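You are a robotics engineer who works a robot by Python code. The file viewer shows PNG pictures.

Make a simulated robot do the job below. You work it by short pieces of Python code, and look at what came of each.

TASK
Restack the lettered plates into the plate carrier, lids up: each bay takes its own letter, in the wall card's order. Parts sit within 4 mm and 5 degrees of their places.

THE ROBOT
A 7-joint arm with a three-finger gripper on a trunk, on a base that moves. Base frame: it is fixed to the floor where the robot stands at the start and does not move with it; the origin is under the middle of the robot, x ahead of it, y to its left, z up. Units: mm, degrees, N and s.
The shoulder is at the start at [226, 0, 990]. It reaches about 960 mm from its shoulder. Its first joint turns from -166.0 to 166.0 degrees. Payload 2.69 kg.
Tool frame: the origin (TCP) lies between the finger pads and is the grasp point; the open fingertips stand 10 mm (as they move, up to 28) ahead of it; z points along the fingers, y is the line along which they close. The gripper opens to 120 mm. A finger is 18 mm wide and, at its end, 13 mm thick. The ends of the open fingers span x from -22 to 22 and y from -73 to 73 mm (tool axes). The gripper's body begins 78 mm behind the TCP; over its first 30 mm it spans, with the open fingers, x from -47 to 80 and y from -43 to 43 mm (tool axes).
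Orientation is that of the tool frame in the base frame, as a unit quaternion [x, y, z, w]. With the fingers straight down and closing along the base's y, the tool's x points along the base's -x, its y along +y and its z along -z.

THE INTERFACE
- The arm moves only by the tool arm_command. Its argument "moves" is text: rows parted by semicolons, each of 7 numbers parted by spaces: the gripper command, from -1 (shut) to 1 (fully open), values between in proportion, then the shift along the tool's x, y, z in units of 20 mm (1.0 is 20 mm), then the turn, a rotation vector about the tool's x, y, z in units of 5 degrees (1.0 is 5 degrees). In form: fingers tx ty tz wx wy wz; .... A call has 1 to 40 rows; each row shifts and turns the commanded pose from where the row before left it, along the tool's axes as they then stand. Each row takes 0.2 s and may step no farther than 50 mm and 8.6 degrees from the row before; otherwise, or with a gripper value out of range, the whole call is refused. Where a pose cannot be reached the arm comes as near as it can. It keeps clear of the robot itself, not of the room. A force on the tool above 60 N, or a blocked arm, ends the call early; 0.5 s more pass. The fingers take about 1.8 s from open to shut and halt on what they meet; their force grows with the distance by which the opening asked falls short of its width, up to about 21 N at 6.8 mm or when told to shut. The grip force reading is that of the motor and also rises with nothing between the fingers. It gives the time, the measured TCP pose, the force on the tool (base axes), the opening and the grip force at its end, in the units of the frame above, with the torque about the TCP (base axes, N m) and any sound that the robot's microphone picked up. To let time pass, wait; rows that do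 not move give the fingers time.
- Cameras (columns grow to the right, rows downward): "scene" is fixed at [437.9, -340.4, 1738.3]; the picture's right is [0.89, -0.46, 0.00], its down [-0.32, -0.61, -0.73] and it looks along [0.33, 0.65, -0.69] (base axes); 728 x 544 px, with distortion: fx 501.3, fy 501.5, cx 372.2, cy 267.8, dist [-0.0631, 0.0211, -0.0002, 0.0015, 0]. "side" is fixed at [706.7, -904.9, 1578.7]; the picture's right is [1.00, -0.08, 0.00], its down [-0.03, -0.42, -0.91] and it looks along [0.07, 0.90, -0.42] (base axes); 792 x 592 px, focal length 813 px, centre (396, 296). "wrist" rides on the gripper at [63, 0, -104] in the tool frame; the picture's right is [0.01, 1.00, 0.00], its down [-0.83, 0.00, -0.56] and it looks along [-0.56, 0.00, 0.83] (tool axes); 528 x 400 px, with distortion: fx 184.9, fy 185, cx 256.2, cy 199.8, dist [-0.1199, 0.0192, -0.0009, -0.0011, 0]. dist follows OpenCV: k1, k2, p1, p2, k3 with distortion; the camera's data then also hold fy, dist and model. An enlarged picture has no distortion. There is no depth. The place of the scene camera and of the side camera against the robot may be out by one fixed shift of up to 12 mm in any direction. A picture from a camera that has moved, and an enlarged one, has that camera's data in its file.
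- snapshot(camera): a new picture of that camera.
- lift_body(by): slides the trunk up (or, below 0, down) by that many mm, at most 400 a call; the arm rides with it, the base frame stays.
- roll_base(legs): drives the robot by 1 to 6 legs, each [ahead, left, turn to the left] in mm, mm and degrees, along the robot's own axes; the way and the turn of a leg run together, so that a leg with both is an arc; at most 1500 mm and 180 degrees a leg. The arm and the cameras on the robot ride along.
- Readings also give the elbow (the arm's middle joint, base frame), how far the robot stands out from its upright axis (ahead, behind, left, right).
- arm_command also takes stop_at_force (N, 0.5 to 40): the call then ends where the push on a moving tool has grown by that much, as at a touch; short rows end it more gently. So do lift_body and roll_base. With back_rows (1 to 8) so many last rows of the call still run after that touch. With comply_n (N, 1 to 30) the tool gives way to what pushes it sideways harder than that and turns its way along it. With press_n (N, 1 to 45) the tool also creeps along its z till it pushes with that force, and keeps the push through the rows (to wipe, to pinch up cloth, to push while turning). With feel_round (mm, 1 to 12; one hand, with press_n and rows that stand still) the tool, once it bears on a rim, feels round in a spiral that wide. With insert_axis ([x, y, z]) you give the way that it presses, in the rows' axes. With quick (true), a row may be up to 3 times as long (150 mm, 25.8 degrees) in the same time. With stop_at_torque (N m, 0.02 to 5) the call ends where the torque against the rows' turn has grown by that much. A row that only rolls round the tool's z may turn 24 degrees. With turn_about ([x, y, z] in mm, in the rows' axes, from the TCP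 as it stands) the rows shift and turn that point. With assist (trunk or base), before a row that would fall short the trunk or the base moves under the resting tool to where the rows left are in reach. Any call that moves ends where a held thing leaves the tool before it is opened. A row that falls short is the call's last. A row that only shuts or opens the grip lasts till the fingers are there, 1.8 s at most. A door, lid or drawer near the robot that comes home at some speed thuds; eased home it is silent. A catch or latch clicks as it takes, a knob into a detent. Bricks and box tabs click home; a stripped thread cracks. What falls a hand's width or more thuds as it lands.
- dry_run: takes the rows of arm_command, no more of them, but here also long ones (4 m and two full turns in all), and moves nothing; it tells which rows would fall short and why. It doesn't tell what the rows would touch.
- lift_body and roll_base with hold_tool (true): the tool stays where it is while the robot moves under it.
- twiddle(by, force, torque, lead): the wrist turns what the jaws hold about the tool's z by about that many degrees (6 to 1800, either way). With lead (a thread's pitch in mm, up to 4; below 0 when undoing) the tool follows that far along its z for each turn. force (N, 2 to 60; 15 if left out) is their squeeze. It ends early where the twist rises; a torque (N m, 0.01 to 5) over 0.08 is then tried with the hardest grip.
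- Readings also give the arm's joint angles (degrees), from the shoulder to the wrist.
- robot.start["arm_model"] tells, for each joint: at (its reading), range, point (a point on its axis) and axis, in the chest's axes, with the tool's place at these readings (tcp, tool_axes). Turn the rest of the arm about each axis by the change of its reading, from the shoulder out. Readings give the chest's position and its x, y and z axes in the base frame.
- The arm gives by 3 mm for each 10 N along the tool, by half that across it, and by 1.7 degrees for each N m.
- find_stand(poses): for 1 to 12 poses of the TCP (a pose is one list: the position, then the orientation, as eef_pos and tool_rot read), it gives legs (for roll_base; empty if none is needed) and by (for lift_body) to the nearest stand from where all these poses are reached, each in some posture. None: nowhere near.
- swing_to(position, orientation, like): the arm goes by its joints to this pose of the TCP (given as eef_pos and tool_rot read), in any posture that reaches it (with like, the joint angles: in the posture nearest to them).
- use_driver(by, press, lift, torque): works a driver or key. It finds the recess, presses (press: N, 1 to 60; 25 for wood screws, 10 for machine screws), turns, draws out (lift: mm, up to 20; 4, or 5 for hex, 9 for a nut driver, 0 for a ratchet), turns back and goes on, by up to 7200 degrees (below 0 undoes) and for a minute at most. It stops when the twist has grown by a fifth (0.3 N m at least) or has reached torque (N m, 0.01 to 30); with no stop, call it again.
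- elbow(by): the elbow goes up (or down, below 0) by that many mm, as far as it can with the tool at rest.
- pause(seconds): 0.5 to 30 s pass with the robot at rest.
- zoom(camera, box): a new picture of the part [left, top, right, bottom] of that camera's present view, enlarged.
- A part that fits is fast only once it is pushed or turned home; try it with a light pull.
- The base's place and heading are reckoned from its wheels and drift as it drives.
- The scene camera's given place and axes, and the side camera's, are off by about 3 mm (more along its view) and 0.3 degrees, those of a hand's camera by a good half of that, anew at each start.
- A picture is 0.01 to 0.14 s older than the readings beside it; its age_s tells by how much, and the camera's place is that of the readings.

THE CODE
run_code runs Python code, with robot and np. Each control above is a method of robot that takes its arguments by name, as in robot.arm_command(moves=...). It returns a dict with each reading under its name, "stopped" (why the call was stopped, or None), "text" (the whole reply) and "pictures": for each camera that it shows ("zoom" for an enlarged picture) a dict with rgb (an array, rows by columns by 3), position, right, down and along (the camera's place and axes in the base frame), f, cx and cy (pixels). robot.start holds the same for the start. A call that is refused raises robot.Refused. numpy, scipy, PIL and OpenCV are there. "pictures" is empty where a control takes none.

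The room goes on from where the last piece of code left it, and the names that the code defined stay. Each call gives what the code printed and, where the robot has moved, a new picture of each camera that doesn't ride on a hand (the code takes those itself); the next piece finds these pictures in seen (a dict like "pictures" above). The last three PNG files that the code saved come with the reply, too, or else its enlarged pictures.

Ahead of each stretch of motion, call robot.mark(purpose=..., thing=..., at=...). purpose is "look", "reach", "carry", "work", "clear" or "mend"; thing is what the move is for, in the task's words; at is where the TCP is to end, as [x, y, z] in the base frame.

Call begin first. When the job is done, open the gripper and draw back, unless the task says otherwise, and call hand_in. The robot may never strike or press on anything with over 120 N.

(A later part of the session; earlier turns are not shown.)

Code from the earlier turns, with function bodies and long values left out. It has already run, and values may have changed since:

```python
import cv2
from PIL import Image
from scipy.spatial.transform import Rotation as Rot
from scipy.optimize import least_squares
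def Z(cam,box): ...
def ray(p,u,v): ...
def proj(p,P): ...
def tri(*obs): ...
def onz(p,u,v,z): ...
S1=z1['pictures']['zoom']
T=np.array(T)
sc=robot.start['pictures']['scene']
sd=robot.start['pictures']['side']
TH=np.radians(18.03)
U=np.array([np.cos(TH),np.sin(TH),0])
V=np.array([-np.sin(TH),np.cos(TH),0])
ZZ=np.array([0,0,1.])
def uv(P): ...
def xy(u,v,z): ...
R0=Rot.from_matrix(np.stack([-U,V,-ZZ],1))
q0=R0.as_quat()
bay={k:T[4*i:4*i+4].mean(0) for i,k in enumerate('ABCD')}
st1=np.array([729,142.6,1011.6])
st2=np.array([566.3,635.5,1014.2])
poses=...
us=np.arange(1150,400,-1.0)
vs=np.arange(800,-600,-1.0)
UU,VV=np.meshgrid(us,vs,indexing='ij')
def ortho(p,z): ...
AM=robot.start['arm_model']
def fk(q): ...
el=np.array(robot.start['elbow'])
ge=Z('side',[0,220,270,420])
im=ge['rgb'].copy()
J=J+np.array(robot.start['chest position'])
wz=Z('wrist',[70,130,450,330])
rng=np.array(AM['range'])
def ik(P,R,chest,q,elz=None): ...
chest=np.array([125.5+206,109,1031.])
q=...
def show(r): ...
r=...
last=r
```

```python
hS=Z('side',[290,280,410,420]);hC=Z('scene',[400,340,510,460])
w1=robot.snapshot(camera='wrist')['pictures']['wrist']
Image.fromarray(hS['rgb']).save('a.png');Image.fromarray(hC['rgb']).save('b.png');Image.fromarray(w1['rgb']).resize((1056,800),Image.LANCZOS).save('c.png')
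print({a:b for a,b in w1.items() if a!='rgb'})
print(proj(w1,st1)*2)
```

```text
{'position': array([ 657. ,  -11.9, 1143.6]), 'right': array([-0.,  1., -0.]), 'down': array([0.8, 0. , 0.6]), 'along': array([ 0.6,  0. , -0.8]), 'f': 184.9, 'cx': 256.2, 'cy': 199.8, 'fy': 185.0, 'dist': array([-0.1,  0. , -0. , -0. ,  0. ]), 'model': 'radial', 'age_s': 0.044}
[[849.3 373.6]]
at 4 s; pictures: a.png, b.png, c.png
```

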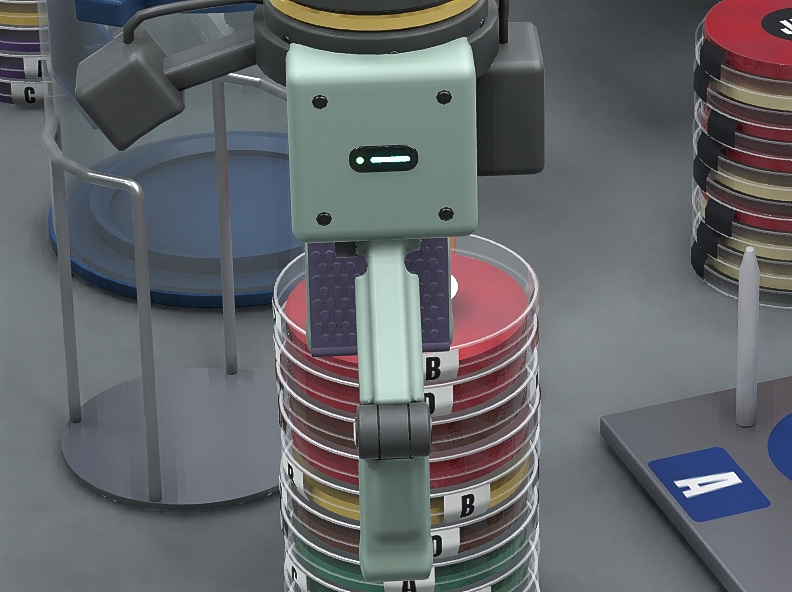

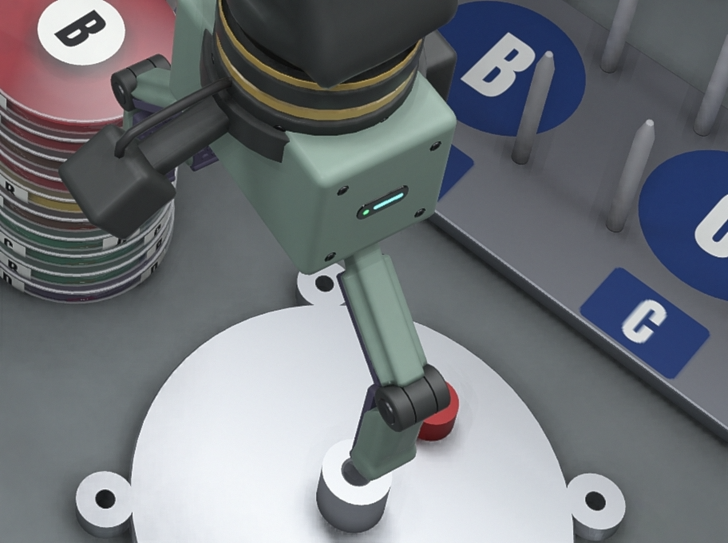

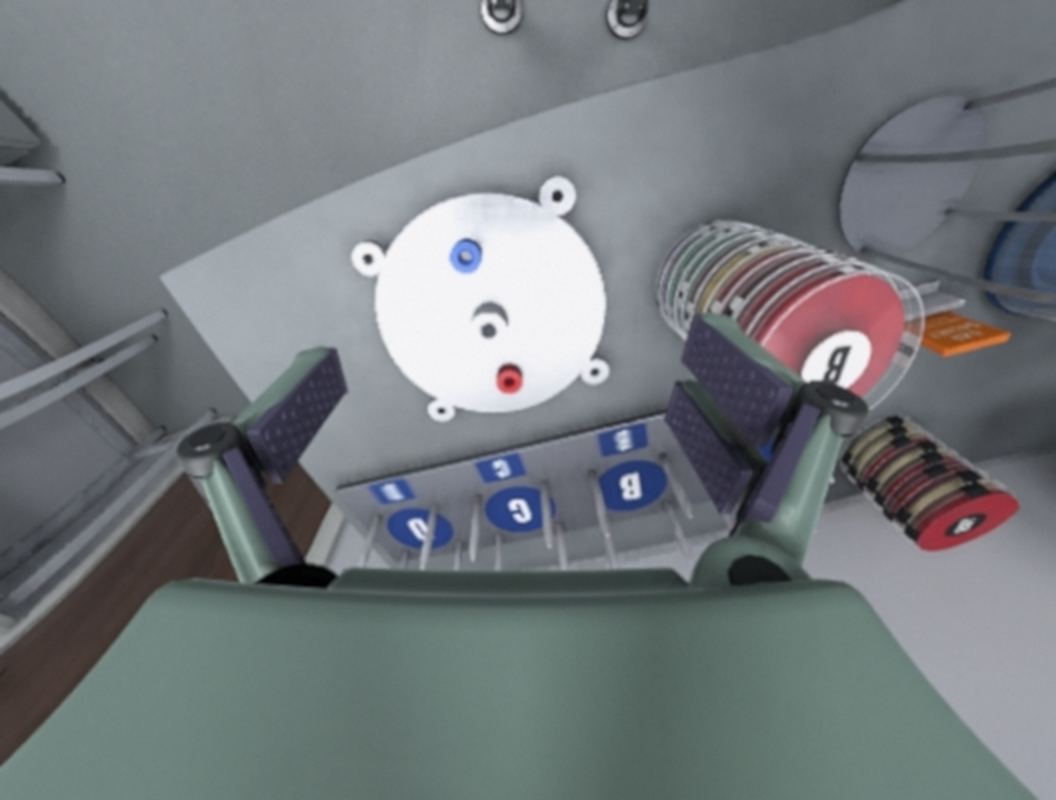

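```python
def pose(r):return np.array(r['eef_pos'],float),Rot.from_quat(r['tool_rot'])
P,R=pose(last)
for n,a,b in [('scr1',(320,101.5),(343,190)),('scr2',(443.5,97),(435.5,146)),('scr3',(323.5,218.5),(330,257)),('scr4',(446.5,213.5),(420,212.5)),('led',(359.5,160),(365.5,212)),('tip',(398,578),(392,470))]:
    X,e=tri((hS,*a),(hC,*b));print(n,X,e,R.inv().apply(X-P))
lS=Z('side',[300,440,470,560]);lC=Z('scene',[385,390,520,520]);lW=Z('wrist',[165,80,315,220])
Image.fromarray(lS['rgb']).save('a.png');Image.fromarray(lC['rgb']).save('b.png');Image.fromarray(lW['rgb']).save('c.png')
```

```text
scr1 [ 702.7  -54.8 1177.2] [0.36, 0.36] [  15.9  -44.4 -138.2]
scr2 [ 736.3  -54.5 1177.1] [0.44, 0.44] [ -17.7  -44.4 -138.1]
scr3 [ 702.5  -54.9 1141.4] [0.36, 0.36] [  16.   -44.5 -102.4]
scr4 [ 736.5  -54.4 1141.2] [0.46, 0.46] [ -18.   -44.3 -102.2]
led [ 712.9  -55.3 1159.2] [0.41, 0.41] [   5.7  -44.9 -120.2]
tip [ 719.8  -84.4 1042. ] [0.42, 0.42] [ -1.1 -74.1  -3. ]
at 4 s; pictures: a.png, b.png, c.png
```

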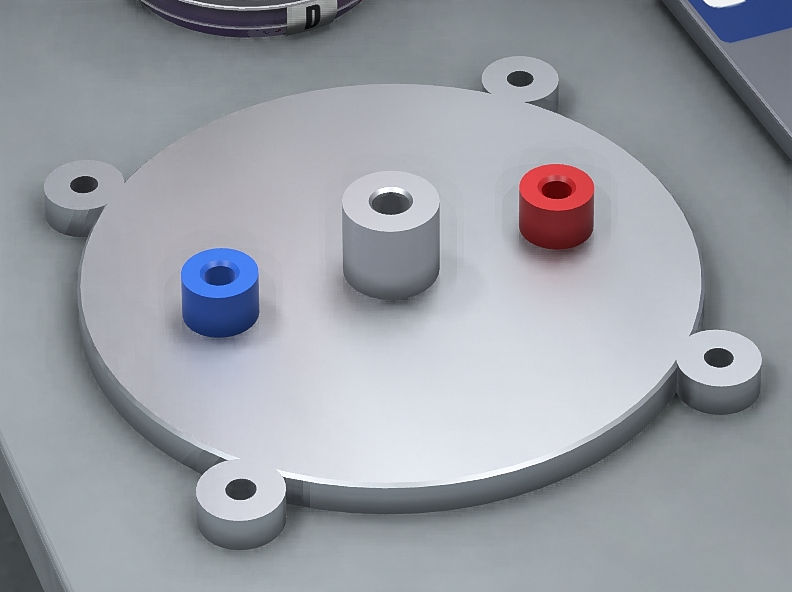

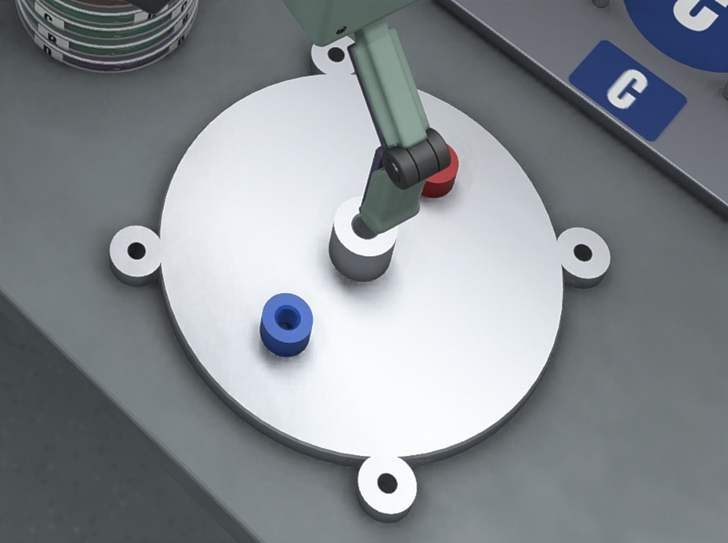

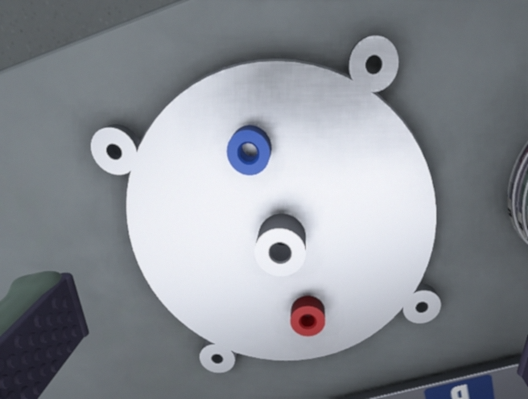

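```python
Lp=[tri((lS,*a),(lC,*b)) for a,b in [((84,184.5),(136,251)),((520,78.5),(336,54.5)),((718.5,357.5),(583,252.5)),((241,489),(387.5,483)),((220,273),(287,317))]]
print(Lp)
obs=[(lW,(373.5,64),Lp[0][0]),(lW,(421.5,306.5),Lp[1][0]),(lW,(217,358.5),Lp[2][0]),(lW,(114,151),Lp[3][0]),(lW,(249,151),Lp[4][0])]
wA=Z('wrist',[360,120,480,215]);wB=Z('wrist',[165,205,365,290]);wJ=Z('wrist',[430,215,525,290])
Image.fromarray(wA['rgb']).save('a.png');Image.fromarray(wB['rgb']).save('b.png');Image.fromarray(wJ['rgb']).save('c.png')
print(proj(wA,st1),proj(wB,[[947.1,118.4,881.5],[985.4,1.2,880.8],[1023.9,-115.4,879.5]]),proj(wJ,[906.1,414.2,983.8]))
for p,a,X in obs:print(a,proj(p,X))
```

```text
[(array([674.5,  17.9, 880.6]), [0.25, 0.25]), (array([808.7,  60. , 880.3]), [0.5, 0.5]), (array([850.9, -73.6, 879.6]), [0.42, 0.42]), (array([ 716.8, -115.7,  880.1]), [0.08, 0.08]), (array([713.5, -42.9, 893.7]), [0.21, 0.21])]
[[256.3 278.2]] [[390.2 189.3]
 [248.8 217.4]
 [122.3 242.1]] [[345.6 271.7]]
(373.5, 64) [[375.8  62.9]]
(421.5, 306.5) [[425.2 312.7]]
(217, 358.5) [[216.3 364.7]]
(114, 151) [[109.1 153.7]]
(249, 151) [[247.4 155.1]]
at 4 s; pictures: a.png, b.png, c.png
```

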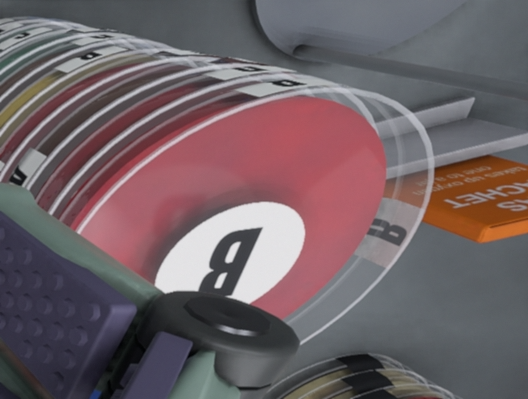

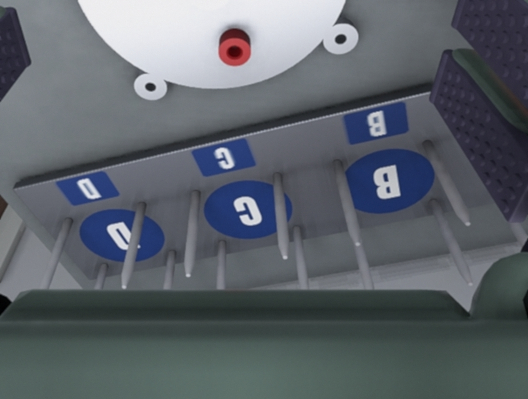

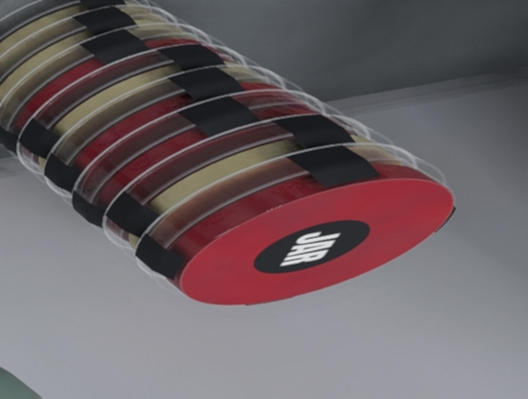

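```python
obs+=[(wA,(231,259),st1),(wB,(387,181),np.array([947.1,118.4,881.5])),(wB,(248,210),np.array([985.4,1.2,880.8])),(wB,(122,236),np.array([1023.9,-115.4,879.5])),(wJ,(312,246),np.array([906.1,414.2,983.8])),
 (wB,(467,224),T[4]),(wB,(470,284),T[5]),(wB,(357,245),T[6]),(wB,(283,259),T[8]),(wB,(188,277),T[10]),(wB,(124,288),T[12])]
c0=np.array([720,0,1000.])
def res(x,free):
    Rr=Rot.from_rotvec(np.radians(x[3:6])*free);e=[]
    for p,a,X in obs:
        e+=list((proj(p,Rr.apply(X-c0)+c0+x[:3])[0]-a)/p['f']*700)
    return np.r_[e,x[3:6]*1.0]
for free in ([0,0,0],[0,0,1],[1,1,1]):
    s=least_squares(res,np.zeros(6),args=(np.array(free),));print(np.round(s.x,2).tolist(),np.round(s.fun[:-3],1))
```

```text
[0.08, -0.66, -8.5, 0.0, 0.0, 0.0] [-1.4 -3.2  0.1 -0.7  0.5 -1.6 -0.7 -1.3 -1.4  0.4 -5.   4.6 -0.5  1.1
 -0.2 -0.5  2.4 -2.4  3.9  5.5  2.   0.5  2.   0.5  0.6 -1.3  2.2 -1.4
  0.5 -2.5  1.1 -2.5]
[0.04, -0.56, -8.49, 0.0, 0.0, -0.04] [-1.  -3.3  0.2 -0.7  0.5 -1.7 -0.6 -1.7 -1.2  0.2 -4.7  4.8 -0.6  1.2
 -0.3 -0.6  2.2 -2.5  3.3  5.9  2.   0.6  1.9  0.6  0.5 -1.3  2.1 -1.4
  0.4 -2.5  0.9 -2.6]
[-0.49, 0.32, -8.49, -0.38, -0.26, -0.12] [-0.7 -3.3  0.1 -0.5 -0.1 -0.6 -1.1 -1.6 -0.7  0.1 -2.8  1.5 -0.9  1.7
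 -0.8  1.1  0.9  0.3 -1.5  1.9  2.8  0.2  2.5  0.5  1.5 -0.7  3.  -0.2
  0.7 -0.3  0.6  0.3]
at 4 s; pictures: none, as the robot has not moved
```

```python
def Ryaw(a):return Rot.from_rotvec([0,0,np.radians(a)])*R0
def gw(w):return float(np.clip(w/60-1,-1,1))
def rows_from(P,R,pts):
    out=[]
    for Q,Rq,w in pts:
        d=R.inv().apply(Q-P)/20;rv=np.degrees((R.inv()*Rq).as_rotvec())/5
        out.append(' '.join('%.4f'%x for x in [gw(w),*d,*rv]));P,R=Q,Rq
    return '; '.join(out)
def smooth_path(W,rad):
    # polyline with rounded corners; returns dense points
    W=[np.array(x,float) for x in W];pts=[W[0]]
    for i in range(1,len(W)-1):
        a,b,c=W[i-1],W[i],W[i+1];la,lb=np.linalg.norm(b-a),np.linalg.norm(c-b)
        ra,rb=rad[i-1] if isinstance(rad[i-1],tuple) else (rad[i-1],rad[i-1])
        ra=min(ra,np.linalg.norm(b-pts[-1]));rb=min(rb,lb*(0.5 if i<len(W)-2 else 1))
        p0=b+(a-b)/max(la,1e-9)*ra;p2=b+(c-b)/max(lb,1e-9)*rb
        for t in np.linspace(0,1,25):pts.append((1-t)**2*p0+2*t*(1-t)*b+t*t*p2)
    pts.append(W[-1]);pts=np.array(pts)
    s=np.r_[0,np.cumsum(np.linalg.norm(np.diff(pts,axis=0),axis=1))]
    ss=np.linspace(0,s[-1],max(int(s[-1]*2),10))
    return np.stack([np.interp(ss,s,pts[:,k]) for k in range(3)],1),ss
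def plan(W,rad,R_a,R_b,wfun,vmax=44,acc=14,v0=5,v1=3,lat=13):
    # speeds in mm per row
    pts,s=smooth_path(W,rad);ds=s[1]-s[0]
    tg=np.gradient(pts,ds,axis=0);k=np.linalg.norm(np.gradient(tg,ds,axis=0),axis=1)
    k=np.convolve(np.pad(k,8,'edge'),np.ones(17)/17,'valid')
    v=np.minimum(vmax,np.sqrt(lat/np.maximum(k,1e-6)));v[0]=v0;v[-1]=v1
    for i in range(1,len(v)):v[i]=min(v[i],np.sqrt(v[i-1]**2+2*acc*ds))
    for i in range(len(v)-2,-1,-1):v[i]=min(v[i],np.sqrt(v[i+1]**2+2*acc*0.7*ds))
    t=np.r_[0,np.cumsum(ds/(0.5*(v[1:]+v[:-1])))];n=int(np.ceil(t[-1]))
    h=np.r_[0,np.cumsum(np.linalg.norm(np.diff(pts[:,:2],axis=0),axis=1))]
    f=h/h[-1] if h[-1]>20 else s/s[-1]
    rv=(R_b*R_a.inv()).as_rotvec();out=[]
    for tt in np.linspace(0,t[-1],n+1)[1:]:
        Q=np.array([np.interp(tt,t,pts[:,j]) for j in range(3)]);ff=np.interp(tt,t,f)
        out.append((Q,Rot.from_rotvec(rv*ff)*R_a,wfun(ff) if callable(wfun) else wfun))
    return out
def run(pts,**kw):
    global last
    P,R=pose(last)
    last=robot.arm_command(moves=rows_from(P,R,pts),**kw)
    P2,R2=pose(last)
    print('t',last['clock'],'stop',last['stopped'],'| pos',P2,'err',P2-pts[-1][0],'rot err',np.degrees((R2*pts[-1][1].inv()).as_rotvec()),'| F',last['wrist_force'],'w',last['gripper_width'],last['finger_force'],'| elbow',uv(last['elbow']),'q',last['joint angles'],'chest',last['chest position'][2],{k:v for k,v in last.items() if 'sound' in k or 'short' in k})
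    return last
OFF=np.array([-0.7,0.3,-8.0])
P,R=pose(last);tgt=np.r_[(st1+OFF)[:2],1040]
robot.mark(purpose='reach',thing='red B plate',at=[float(tgt[0]),float(tgt[1]),1013])
pts=plan([P,tgt],[],R,R0,104)
print(len(pts));run(pts)
hS=Z('side',[290,270,410,400]);hC=Z('scene',[340,290,450,400]);w2=Z('wrist',[130,110,390,300])
Image.fromarray(hS['rgb']).save('a.png');Image.fromarray(hC['rgb']).save('b.png');Image.fromarray(w2['rgb']).save('c.png')
```

```text
7
t 5.8 stop None | pos [ 730.1  142.4 1041.4] err [ 1.8 -0.5  1.4] rot err [-0.3 -0.3 -0.4] | F [-0.8, -0.2, -0.2] w 104.1 0.0 | elbow [ 649.   240.1 1157.2] q [-74.8, 107.5, 54.7, 126.2, 53.9, 105.1, 100.7] chest 1031.4 {}
at 6 s; pictures: scene, side, a.png, b.png, c.png
```

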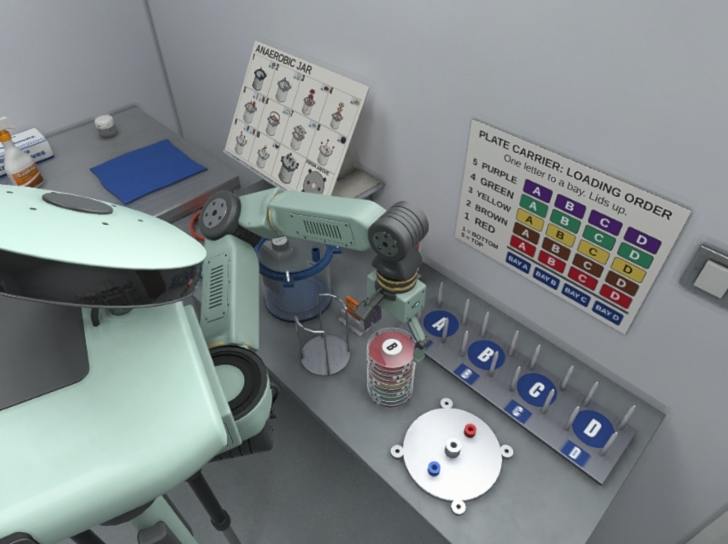

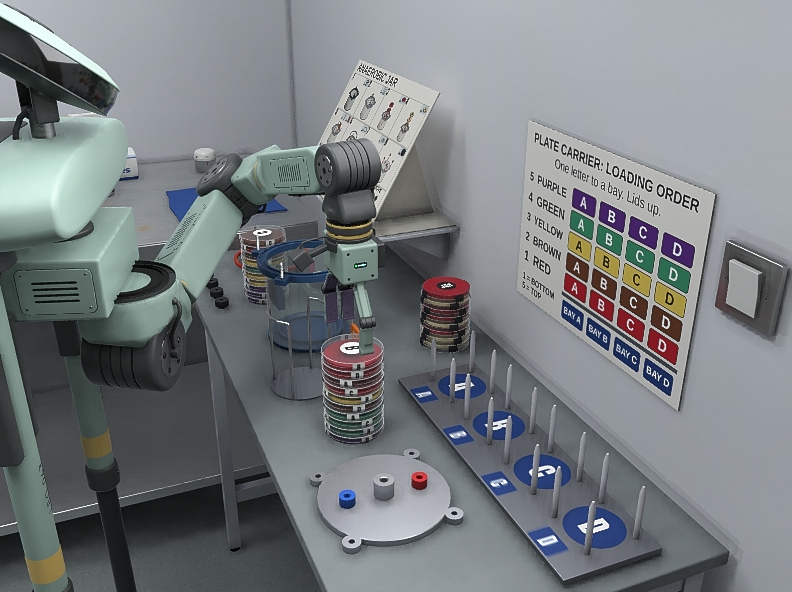

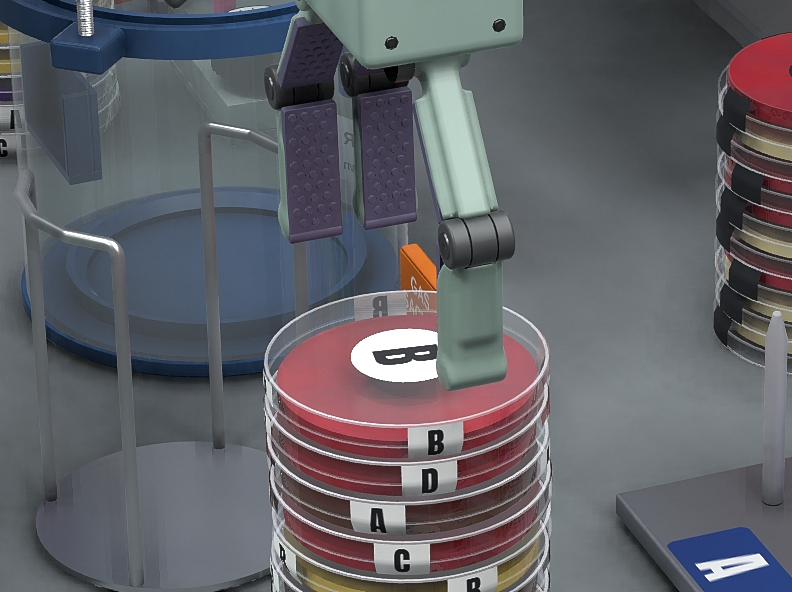

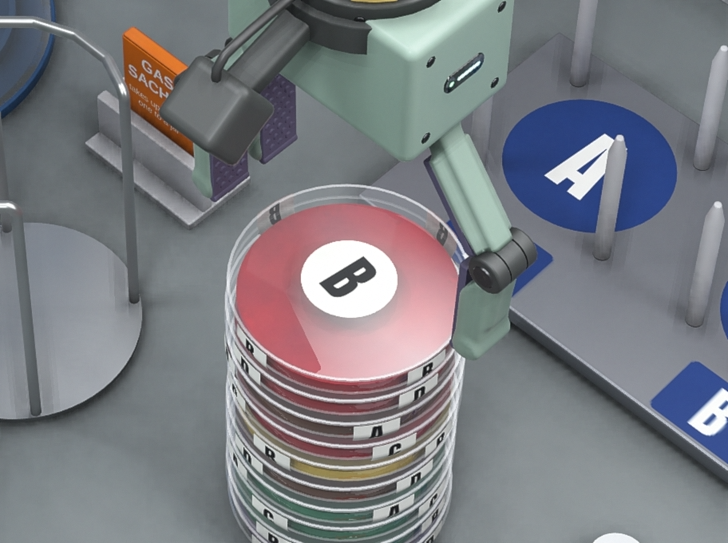

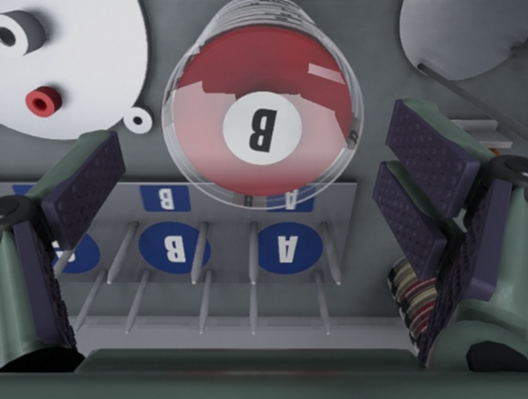

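```python
P,R=pose(last)
for n,a,b in [('f1a',(290,242),(214,200)),('f1b',(342,236),(249,182)),('f2a',(366,228),(264,163)),('f2b',(417,221),(297,143)),('scr3',(391.5,43),(426,138)),('scr4',(499.5,25),(495,83)),('label',(408,355),(349,279))]:
    X,e=tri((hS,*a),(hC,*b));print(n,X,e,R.inv().apply(X+OFF-P))
def to_tool(p,r):
    P,R=pose(r);q=dict(p);q['position']=R.inv().apply(p['position']-P)
    for k in('right','down','along'):q[k]=R.inv().apply(p[k])
    return q
wt=to_tool(w2,last);print({a:np.round(b,3).tolist() for a,b in wt.items() if a in('position','right','down','along')},w2['f'],w2['cx'],w2['cy'])
def fit_circle_on(p,pts,z):
    Q=np.array([onz(p,*a,z)[:2] for a in pts]);A=np.c_[2*Q,np.ones(len(Q))];s=np.linalg.lstsq(A,(Q**2).sum(1),rcond=None)[0]
    return s[:2],np.sqrt(s[2]+s[0]**2+s[1]**2)
def label(p,guess,thr=None):
    # white round label around pixel guess -> outline points
    im=cv2.GaussianBlur(p['rgb'],(3,3),0).astype(float);m=im.min(2)
    u0,v0=int(guess[0]),int(guess[1]);loc=m[max(v0-40,0):v0+40,max(u0-40,0):u0+40]
    hi=np.percentile(loc,90);t=thr or hi*0.88
    b=(m>t).astype(np.uint8);b=cv2.morphologyEx(b,cv2.MORPH_OPEN,np.ones((3,3),np.uint8))
    cs,_=cv2.findContours(b,cv2.RETR_EXTERNAL,cv2.CHAIN_APPROX_NONE)
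    cs=[c for c in cs if cv2.pointPolygonTest(c,(float(u0),float(v0)),False)>=0]
    return cs[0][:,0,:].astype(float) if cs else None
c=label(w2,(262,128))
for z in (36,38,40):print(z,fit_circle_on(wt,c[::3],z))
print('rim',[fit_circle_on(wt,[(162,110),(364,115),(262,209),(190,183),(335,183)],z) for z in (36,38,40)])
print('label radius by fixed cam',fit_circle_on(hC,label(hC,(349,279))[::3],1011.6),fit_circle_on(S1,label(S1,(384,128))[::3],1011.6))
for n,X in [('f1a',(22,52,17)),('f1b',(4,52,17)),('f2a',(-4,52,17)),('f2b',(-22,52,17)),('ta',(9,-52,17)),('tb',(-9,-52,17))]:print(n,proj(wt,X))
fa=Z('wrist',[290,140,390,260]);fb=Z('wrist',[120,150,220,260]);Image.fromarray(fa['rgb']).save('a.png');Image.fromarray(fb['rgb']).save('b.png')
```

```text
f1a [ 692.9  181.9 1034.4] [0.17, 0.17] [24.1 49.4 14.6]
f1b [ 709.3  184.2 1034.2] [1.01, 1.01] [ 7.8 46.8 14.9]
f2a [ 717.7  189.1 1034.7] [0.46, 0.46] [-1.7 48.9 14.4]
f2b [ 734.1  192.8 1034.4] [1.1, 1.1] [-18.4  47.4  14.8]
scr3 [ 725.8   93.5 1142.4] [0.53, 0.53] [ 19.2 -45.4 -92.8]
scr4 [ 757.9  103.7 1142.5] [0.76, 0.76] [-14.5 -45.4 -92.8]
label [ 729.1  142.7 1011.6] [0.76, 0.76] [ 1.5  1.3 37.8]
{'position': [62.189, -0.245, -102.29], 'right': [0.003, 1.0, -0.001], 'down': [-0.831, 0.001, -0.557], 'along': [-0.556, 0.003, 0.831]} 337.9 254.0 187.6
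36 (array([0.2, 3.5]), np.float64(17.016065903674104))
38 (array([-0.7,  3.6]), np.float64(17.262158722471966))
40 (array([-1.6,  3.6]), np.float64(17.508251541269832))
rim [(array([-0.1,  4.1]), np.float64(44.32865624585816)), (array([-1. ,  4.1]), np.float64(44.96975413715802)), (array([-1.9,  4.2]), np.float64(45.6108520284579))]
label radius by fixed cam (array([728.6, 142.6]), np.float64(17.419262562534836)) (array([729.2, 143.9]), np.float64(17.326387063848564))
f1a [[398.5  96.1]]
f1b [[387.4 141.5]]
f2a [[382.9 159.5]]
f2b [[374. 196.]]
ta [[117.2 129.1]]
tb [[127.  169.8]]
at 6 s; pictures: a.png, b.png
```

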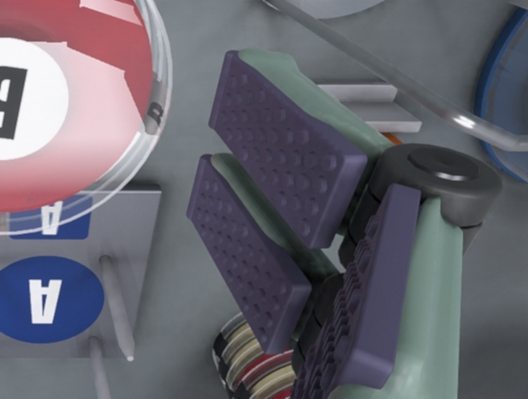

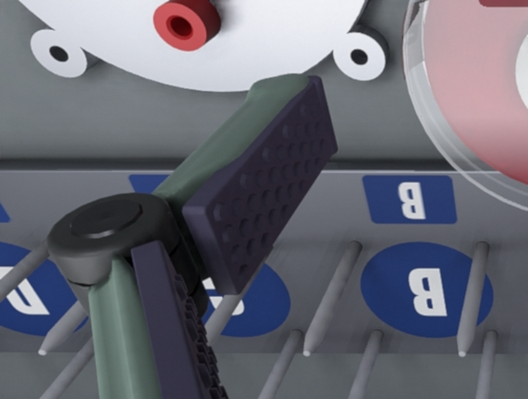

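```python
def place_cam(pt,P,R):
    q=dict(pt);q['position']=R.apply(pt['position'])+P
    for k in('right','down','along'):q[k]=R.apply(pt[k])
    return q
WT={'position':np.array([63,0,-104.]),'right':None}
print(to_tool(w1,{'eef_pos':[717.9,-10.3,1039.0],'tool_rot':[-0.005,1,0,-0.001]})['position'],to_tool(robot.start['pictures']['wrist'],robot.start)['position'],wt['position'])
for ww,rr in ((w1,{'eef_pos':[717.9,-10.3,1039.0],'tool_rot':[-0.005,1,0,-0.001]}),(robot.start['pictures']['wrist'],robot.start),(w2,last)):
    t_=to_tool(ww,rr);print([np.round(t_[k],4).tolist() for k in('right','down','along')])
ob=[((138,120),Lp[1][0]),((109,283),T[6]),((195,281),T[4]),((254,279),T[2]),((338,283),T[0]),((128,332),T[7]),((203,333),T[5]),((253,332),T[3]),((329,333),T[1]),((262,128),st1),((289,249),np.array([909.1,234.3,882])),((175,248),np.array([947.1,118.4,881.5]))]
def pnp(pt,ob,P0,R_0):
    def f(x):
        q=place_cam(pt,P0+x[:3],Rot.from_rotvec(np.radians(x[3:]))*R_0)
        return np.concatenate([proj(q,X)[0]-a for a,X in ob])
    s=least_squares(f,np.zeros(6));return P0+s.x[:3],s.x[3:],s.fun
print(pnp(wt,ob,P,R0))
J,t,Rm=fk(last['joint angles']);ca=np.array(last['chest axes']).T
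print('fk',ca@t+last['chest position'],np.degrees((Rot.from_matrix(ca@Rm)*R0.inv()).as_rotvec()))
print(last['text'])
```

```text
[  61.1   -1.  -104.5] [  62.2   -1.5 -102.9] [  62.2   -0.2 -102.3]
[[0.0025, 1.0, 0.0016], [-0.8305, 0.003, -0.5572], [-0.5572, 0.0, 0.8304]]
[[0.0066, 1.0, 0.0009], [-0.8306, 0.006, -0.5569], [-0.5569, 0.0028, 0.8306]]
[[0.0026, 1.0, -0.0013], [-0.8309, 0.0015, -0.5565], [-0.5564, 0.0025, 0.8309]]
(array([ 729.6,  139.1, 1052. ]), array([-0.1,  0. , -0.2]), array([ 0.3, -0.2,  0.7, -1.1, -0.4,  1.3,  0.8,  2.6,  1.5, -0.7,  0.5,
       -0.2, -0.8, -0.8,  0.5,  0.6, -0.4, -0.3, -0.3, -0.4, -3. , -0.8,
        0.4,  0.1]))
fk [ 729.1  141.8 1039.8] [-0.3 -0.2 -0.4]
clock: 5.8
eef_pos: [730.1, 142.4, 1041.4]
tool_rot: [-0.153, 0.988, -0.003, 0.002]
wrist_force: [-0.8, -0.2, -0.2]
ft_torque: [-0.05, -0.03, 0.02]
gripper_width: 104.1
finger_force: 0.0
joint angles: [-74.8, 107.5, 54.7, 126.2, 53.9, 105.1, 100.7]
elbow: [542.8, 429.2, 1157.2]
joints allow a turn about the tool's z of: [70.0, -30.0]
trunk travel left (down, up): [-608.0, 5.0]
robot x, y, heading: [204.0, 112.3, 0.4]
stands out: [577.0, 306.0, 386.0, 306.0]
chest position: [327.3, 110.7, 1031.4]
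chest axes: [[1.0, 0.0073, -0.0001], [-0.0073, 1.0, 0.0], [0.0001, 0.0, 1.0]]
at 6 s; pictures: none, as the robot has not moved
```

```python
WT={k:np.array(wt[k]) for k in('position','right','down','along')}
def WZ(box):
    p=dict(Z('wrist',box));p['world']={k:p[k] for k in WT};p.update(WT);return p
cmdP=tgt.copy();cmdR=R0
def camtcp():
    p=robot.snapshot(camera='wrist')['pictures']['wrist']
    Rc=Rot.from_matrix(np.stack([p['right'],p['down'],p['along']],1))*Rot.from_matrix(np.stack([WT['right'],WT['down'],WT['along']],1)).inv()
    return p['position']-Rc.apply(WT['position']),Rc
def run(pts,quiet=False,**kw):
    global last,cmdP,cmdR
    last=robot.arm_command(moves=rows_from(cmdP,cmdR,pts),**kw)
    P2,R2=pose(last);Pc,Rc=camtcp()
    cmdP,cmdR=pts[-1][0].copy(),pts[-1][1]
    if not quiet or last['stopped']:
        print('t',last['clock'],'stop',last['stopped'],'| cmd',uv(cmdP),'err',uv(P2-cmdP),'cerr',uv(Pc-cmdP),'rot',uv(np.degrees((Rc*cmdR.inv()).as_rotvec())),'| F',uv(last['wrist_force']),'w',last['gripper_width'],last['finger_force'],'| elbow',uv(last['elbow']),'q',np.round(last['joint angles']).astype(int),'ch',last['chest position'][2],{k:v for k,v in last.items() if 'sound' in k or 'short' in k or 'hear' in k})
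    return last
def save(*ims):
    for n,i in zip('abc',ims):Image.fromarray(i['rgb'] if isinstance(i,dict) else i).save(n+'.png')
print(uv(camtcp()[0]-cmdP))
g=cmdP+cmdR.apply([-1,3.7,28])
run(plan([cmdP,cmdP+cmdR.apply([-1,3.7,10]),g],[8],cmdR,cmdR,104))
hS=Z('side',[305,300,405,400]);hC=Z('scene',[345,305,445,395]);w3=WZ([130,110,390,300]);save(hS,hC,w3)
```

```text
[ 1.6 -1.   1.4]
t 6.8 stop None | cmd [ 737.8  -85.8 1012. ] err [ 1.2 -1.7 -0.2] cerr [-0.4 -1.4  1.7] rot [-0.3 -0.1 -0.3] | F [ 0.5 -0.1 -0.1] w 104.1 0.0 | elbow [ 648.5  249.3 1142.7] q [-76 105  57 129  57 104 100] ch 1031.4 {}
at 7 s; pictures: scene, side, a.png, b.png, c.png
```

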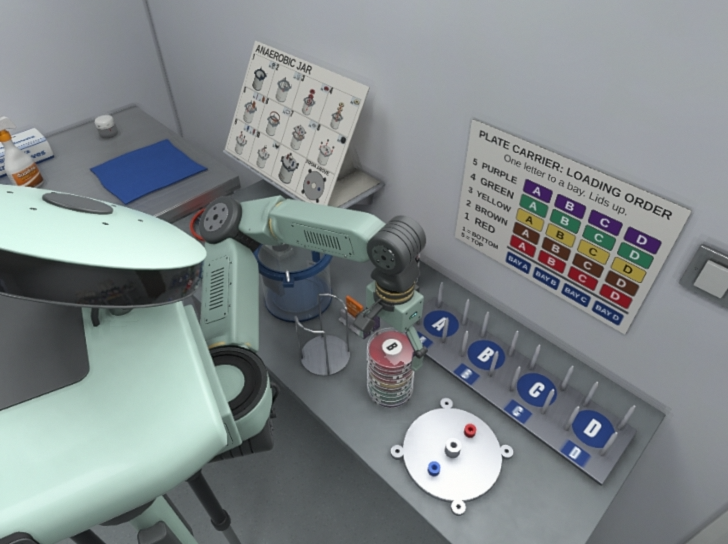

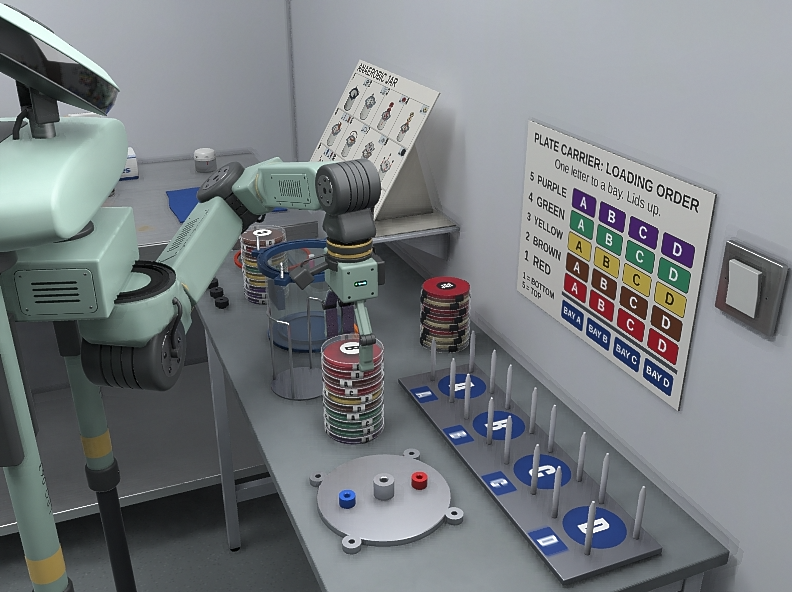

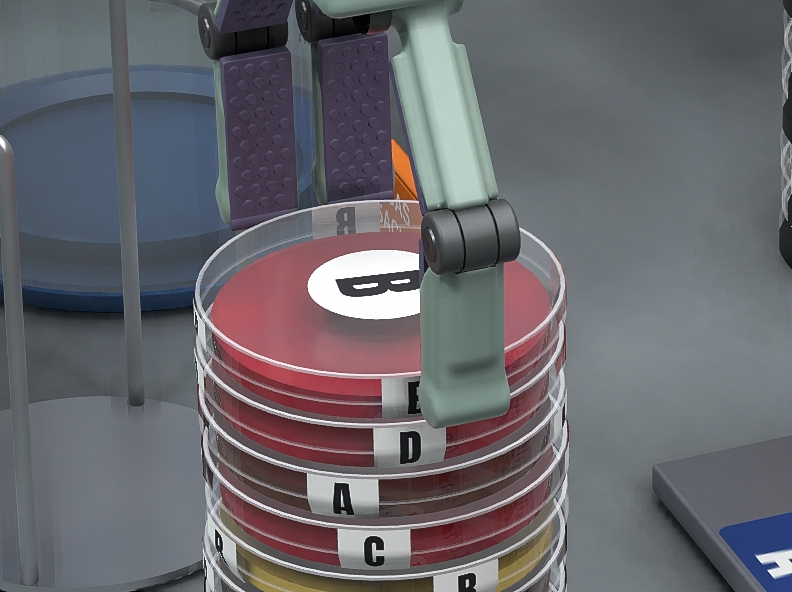

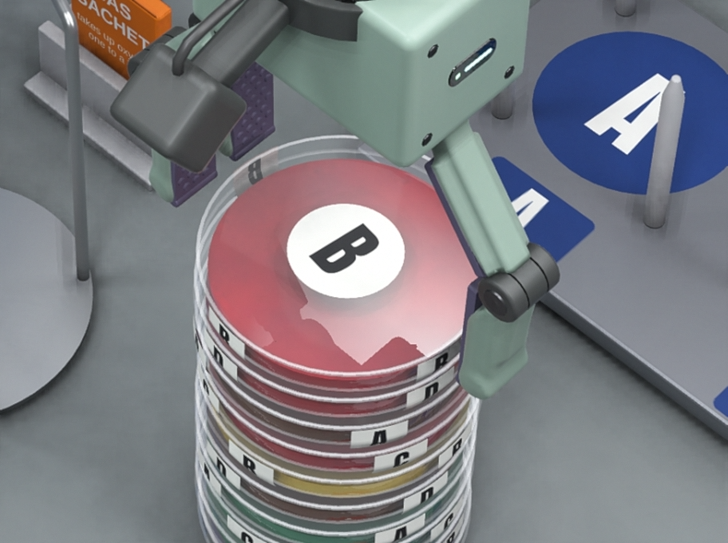

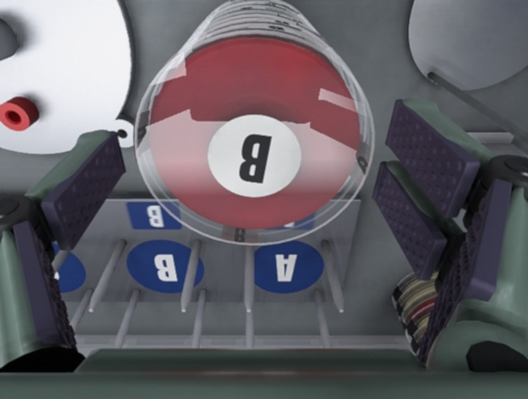

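```python
from scipy.ndimage import map_coordinates,gaussian_filter
RL=17.4
def edge_pts(p,C,rad,span,chan='min',n=90,sign=-1,angs=None):
    im=p['rgb'].astype(float);m=gaussian_filter(im.min(2) if chan=='min' else im.mean(2),0.8)
    rs=np.arange(rad-span,rad+span,0.1);out=[]
    for a in (np.linspace(0,2*np.pi,n,endpoint=False) if angs is None else angs):
        X=C+rs[:,None]*np.array([np.cos(a),np.sin(a),0]);q=proj(p,X)
        if q.min()<1 or q[:,0].max()>m.shape[1]-2 or q[:,1].max()>m.shape[0]-2:continue
        prof=map_coordinates(m,[q[:,1],q[:,0]],order=3,prefilter=False)
        gr=sign*np.gradient(gaussian_filter(prof,1.5));i=int(np.argmax(gr))
        if 1<i<len(rs)-2 and gr[i]>0.6:out.append(q[i])
    return np.array(out)
def fit_circ3(p,E,C,rad,fixz=False):
    rays=np.array([ray(p,*e)[1] for e in E]);o=np.array(p['position'])
    def f(x):
        z=C[2] if fixz else x[2];Q=o+rays*((z-o[2])/rays[:,2])[:,None]
        return np.linalg.norm(Q[:,:2]-x[:2],axis=1)-(x[2] if fixz else rad)
    s=least_squares(f,np.r_[C[:2],rad if fixz else C[2]],loss='cauchy',f_scale=0.15)
    return s.x,float(np.mean(np.abs(s.fun)<0.3)),len(E)
def find_label(p,C,span=7):
    # C: guess of label centre; coarse search by white disc, then edge fit
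    m=gaussian_filter(p['rgb'].astype(float).min(2),1.0);a=np.linspace(0,2*np.pi,48,endpoint=False);ring=np.c_[np.cos(a),np.sin(a),0*a];best=None
    for dx in np.arange(-span,span+.1,1):
        for dy in np.arange(-span,span+.1,1):
            c=C+[dx,dy,0];qi=proj(p,c+ring*(RL-1.5));qo=proj(p,c+ring*(RL+1.5))
            sc_=np.mean(np.clip(map_coordinates(m,qi.T[::-1],order=1)-map_coordinates(m,qo.T[::-1],order=1),-30,60))
            if best is None or sc_>best[0]:best=(sc_,c)
    c=best[1];E=edge_pts(p,c,RL,2.5);x,inl,n=fit_circ3(p,E,c,RL)
    E=edge_pts(p,x,RL,1.2);x,inl,n=fit_circ3(p,E,x,RL)
    xf,_,_=fit_circ3(p,E,np.r_[x[:2],C[2]],RL,True)
    return x,xf,round(inl*n/90,2)
def wlabel(zg,c=(0,0)):
    C=np.array([c[0],c[1],zg],float);w0=dict(robot.start['pictures']['wrist']);w0.update(WT);q=proj(w0,C)[0]
    p=WZ([int(q[0]-60),int(q[1]-45),int(q[0]+60),int(q[1]+45)]);return find_label(p,C),p
print(find_label(place_cam(w2,np.zeros(3),Rot.identity())|WT,np.array([0,3,38.])))
print(wlabel(10)[0])
r=run([(cmdP,cmdR,85)]);
r=run([(cmdP,cmdR,85)]) if abs(r['gripper_width']-89)>3 else r
print(wlabel(10)[0])
hS=Z('side',[315,310,395,390]);hC=Z('scene',[345,305,445,395]);w3=WZ([130,110,390,300]);save(hS,hC,w3)
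```

```text
(array([ 0.2,  3.6, 35.9]), array([-0.7,  3.6, 17.7]), 0.98)
(array([0.8, 0.1, 8.8]), array([ 0.1,  0.2, 17.6]), 0.99)
t 8.0 stop None | cmd [ 737.8  -85.8 1012. ] err [ 1.2 -1.6  0.2] cerr [ 0.4 -2.2  1.4] rot [-0.3 -0.2  0.3] | F [0.  0.1 0. ] w 91.7 16.2 | elbow [ 647.6  249.  1139.5] q [-76 105  57 129  57 103 100] ch 1031.4 {}
(array([ 0.7, -0.7,  9.1]), array([ 0.1, -0.7, 17.5]), 0.99)
at 8 s; pictures: scene, side, a.png, b.png, c.png
```

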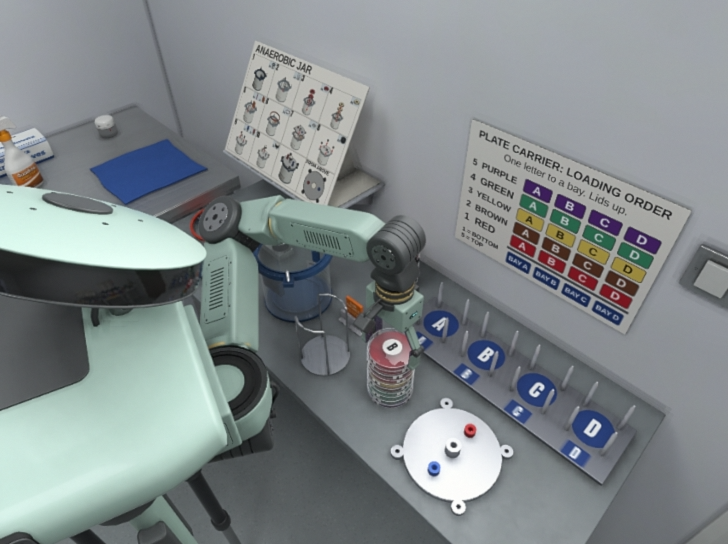

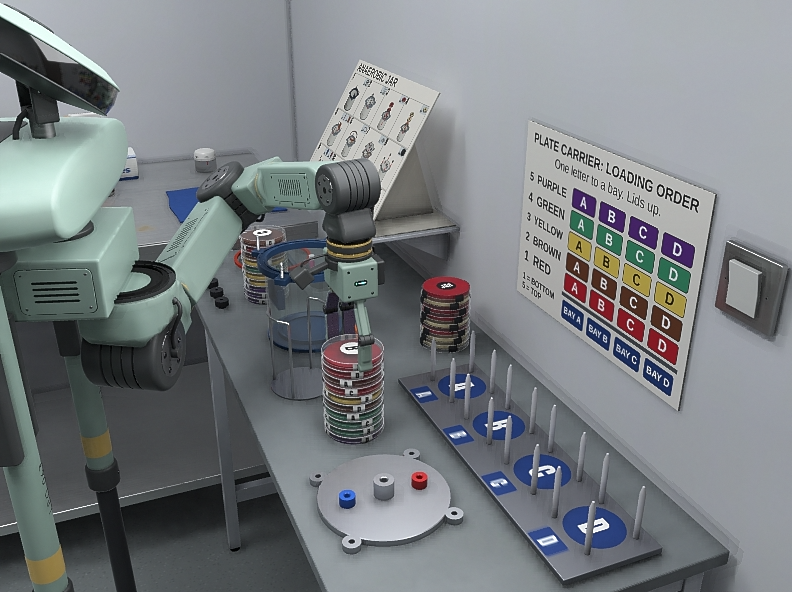

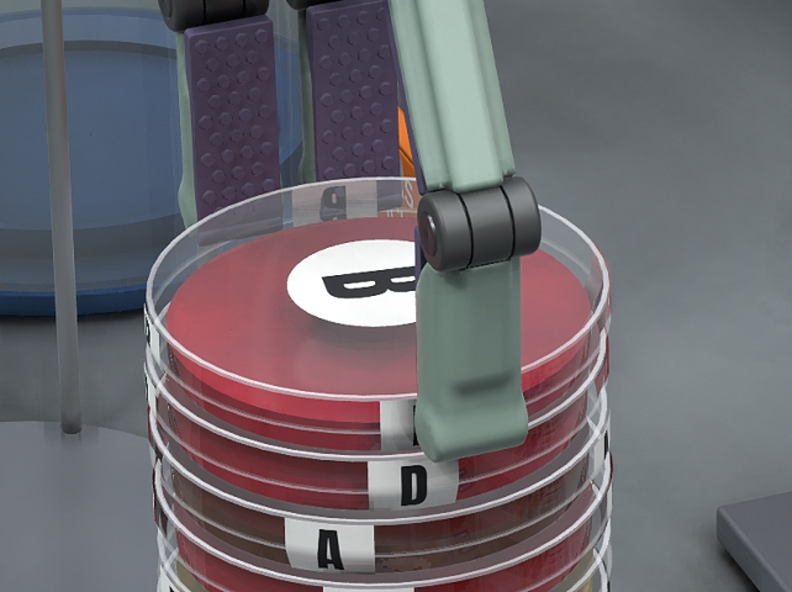

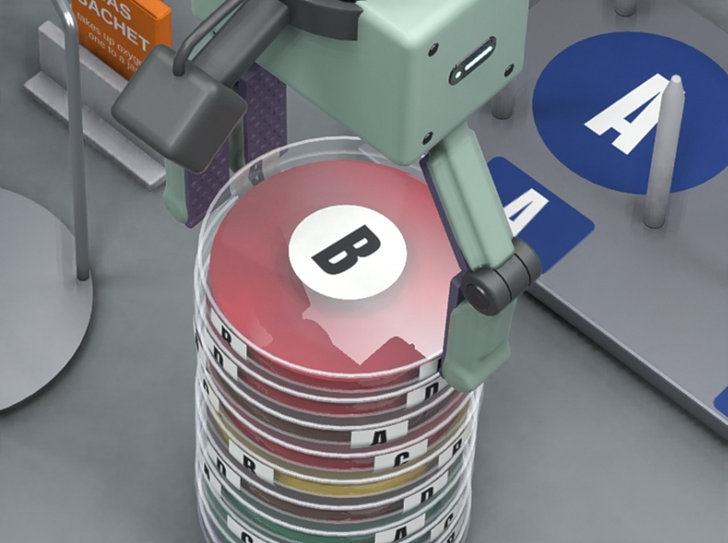

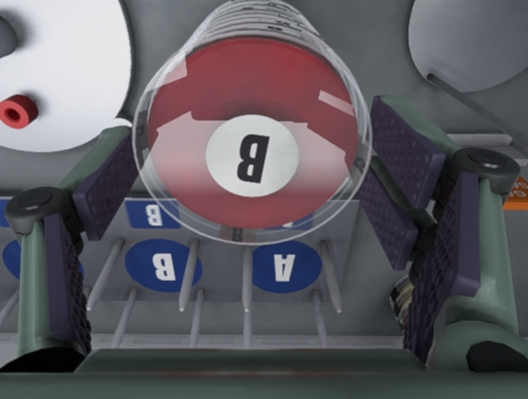

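```python
RL=17.6
def mark(purpose,thing,at):robot.mark(purpose=purpose,thing=thing,at=[round(float(x),1) for x in at])
def flabel(C):
    # plate label by both fixed cameras
    out=[];ps=[]
    for cam,p0 in(('side',sd),('scene',sc)):
        q=proj(p0,C)[0];h=(66,50) if cam=='side' else (61,46)
        p=Z(cam,[int(q[0]-h[0]),int(q[1]-h[1]),int(q[0]+h[0]),int(q[1]+h[1])]);ps.append(p)
        try:
            x,xf,qual=find_label(p,np.array(C,float),span=8);out.append((p,proj(p,np.r_[xf[:2],C[2]])[0],qual,xf))
        except Exception as e:out.append(None)
    if all(o is not None for o in out):
        X,e=tri(*[(o[0],*o[1]) for o in out]);return X,(e[0],[(o[2],round(o[3][2],1)) for o in out]),ps
    return None,out,ps
X,info,ps=flabel(st1);print('held',uv(X),info)
OC=cmdP-X;print('OC',uv(OC))
hov=np.r_[bay['B'][:2],984]+OC
mark('carry','red B plate',hov-[0,0,89])
pts=plan([cmdP,cmdP+[0,0,32],np.r_[hov[:2],cmdP[2]+22],hov],[(22,30),(70,42)],cmdR,cmdR,85,v0=4)
print(len(pts));run(pts)
X,info,ps=flabel(np.r_[bay['B'][:2],984]);print('held',uv(X),info,'bay',uv(bay['B']))
print(wlabel(10)[0])
w3=WZ([130,90,390,290]);save(ps[0],ps[1],w3)
```

```text
held [ 737.3  -90.7 1012. ] (0.49, [(0.67, np.float64(18.0)), (1.0, np.float64(17.8))])
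OC [0.5 4.8 0. ]
11
t 10.7 stop None | cmd [ 938.1 -175.5  984. ] err [ 2.2 -0.8  1.1] cerr [ 0.5 -0.6  3.5] rot [-0.3 -0.2  0.2] | F [ 0.2 -0.1 -0.1] w 91.7 16.4 | elbow [ 751.9  120.3 1139.2] q [-49 106  78  92  73 101 116] ch 1029.3 {}
held [ 937.4 -177.6  984. ] (0.94, [(0.93, np.float64(18.0)), (1.0, np.float64(17.9))]) bay [ 937.7 -180.3  959.4]
(array([-0. , -0.7, 10.3]), array([ 0.1, -0.7, 17.6]), 1.0)
at 11 s; pictures: scene, side, a.png, b.png, c.png
```

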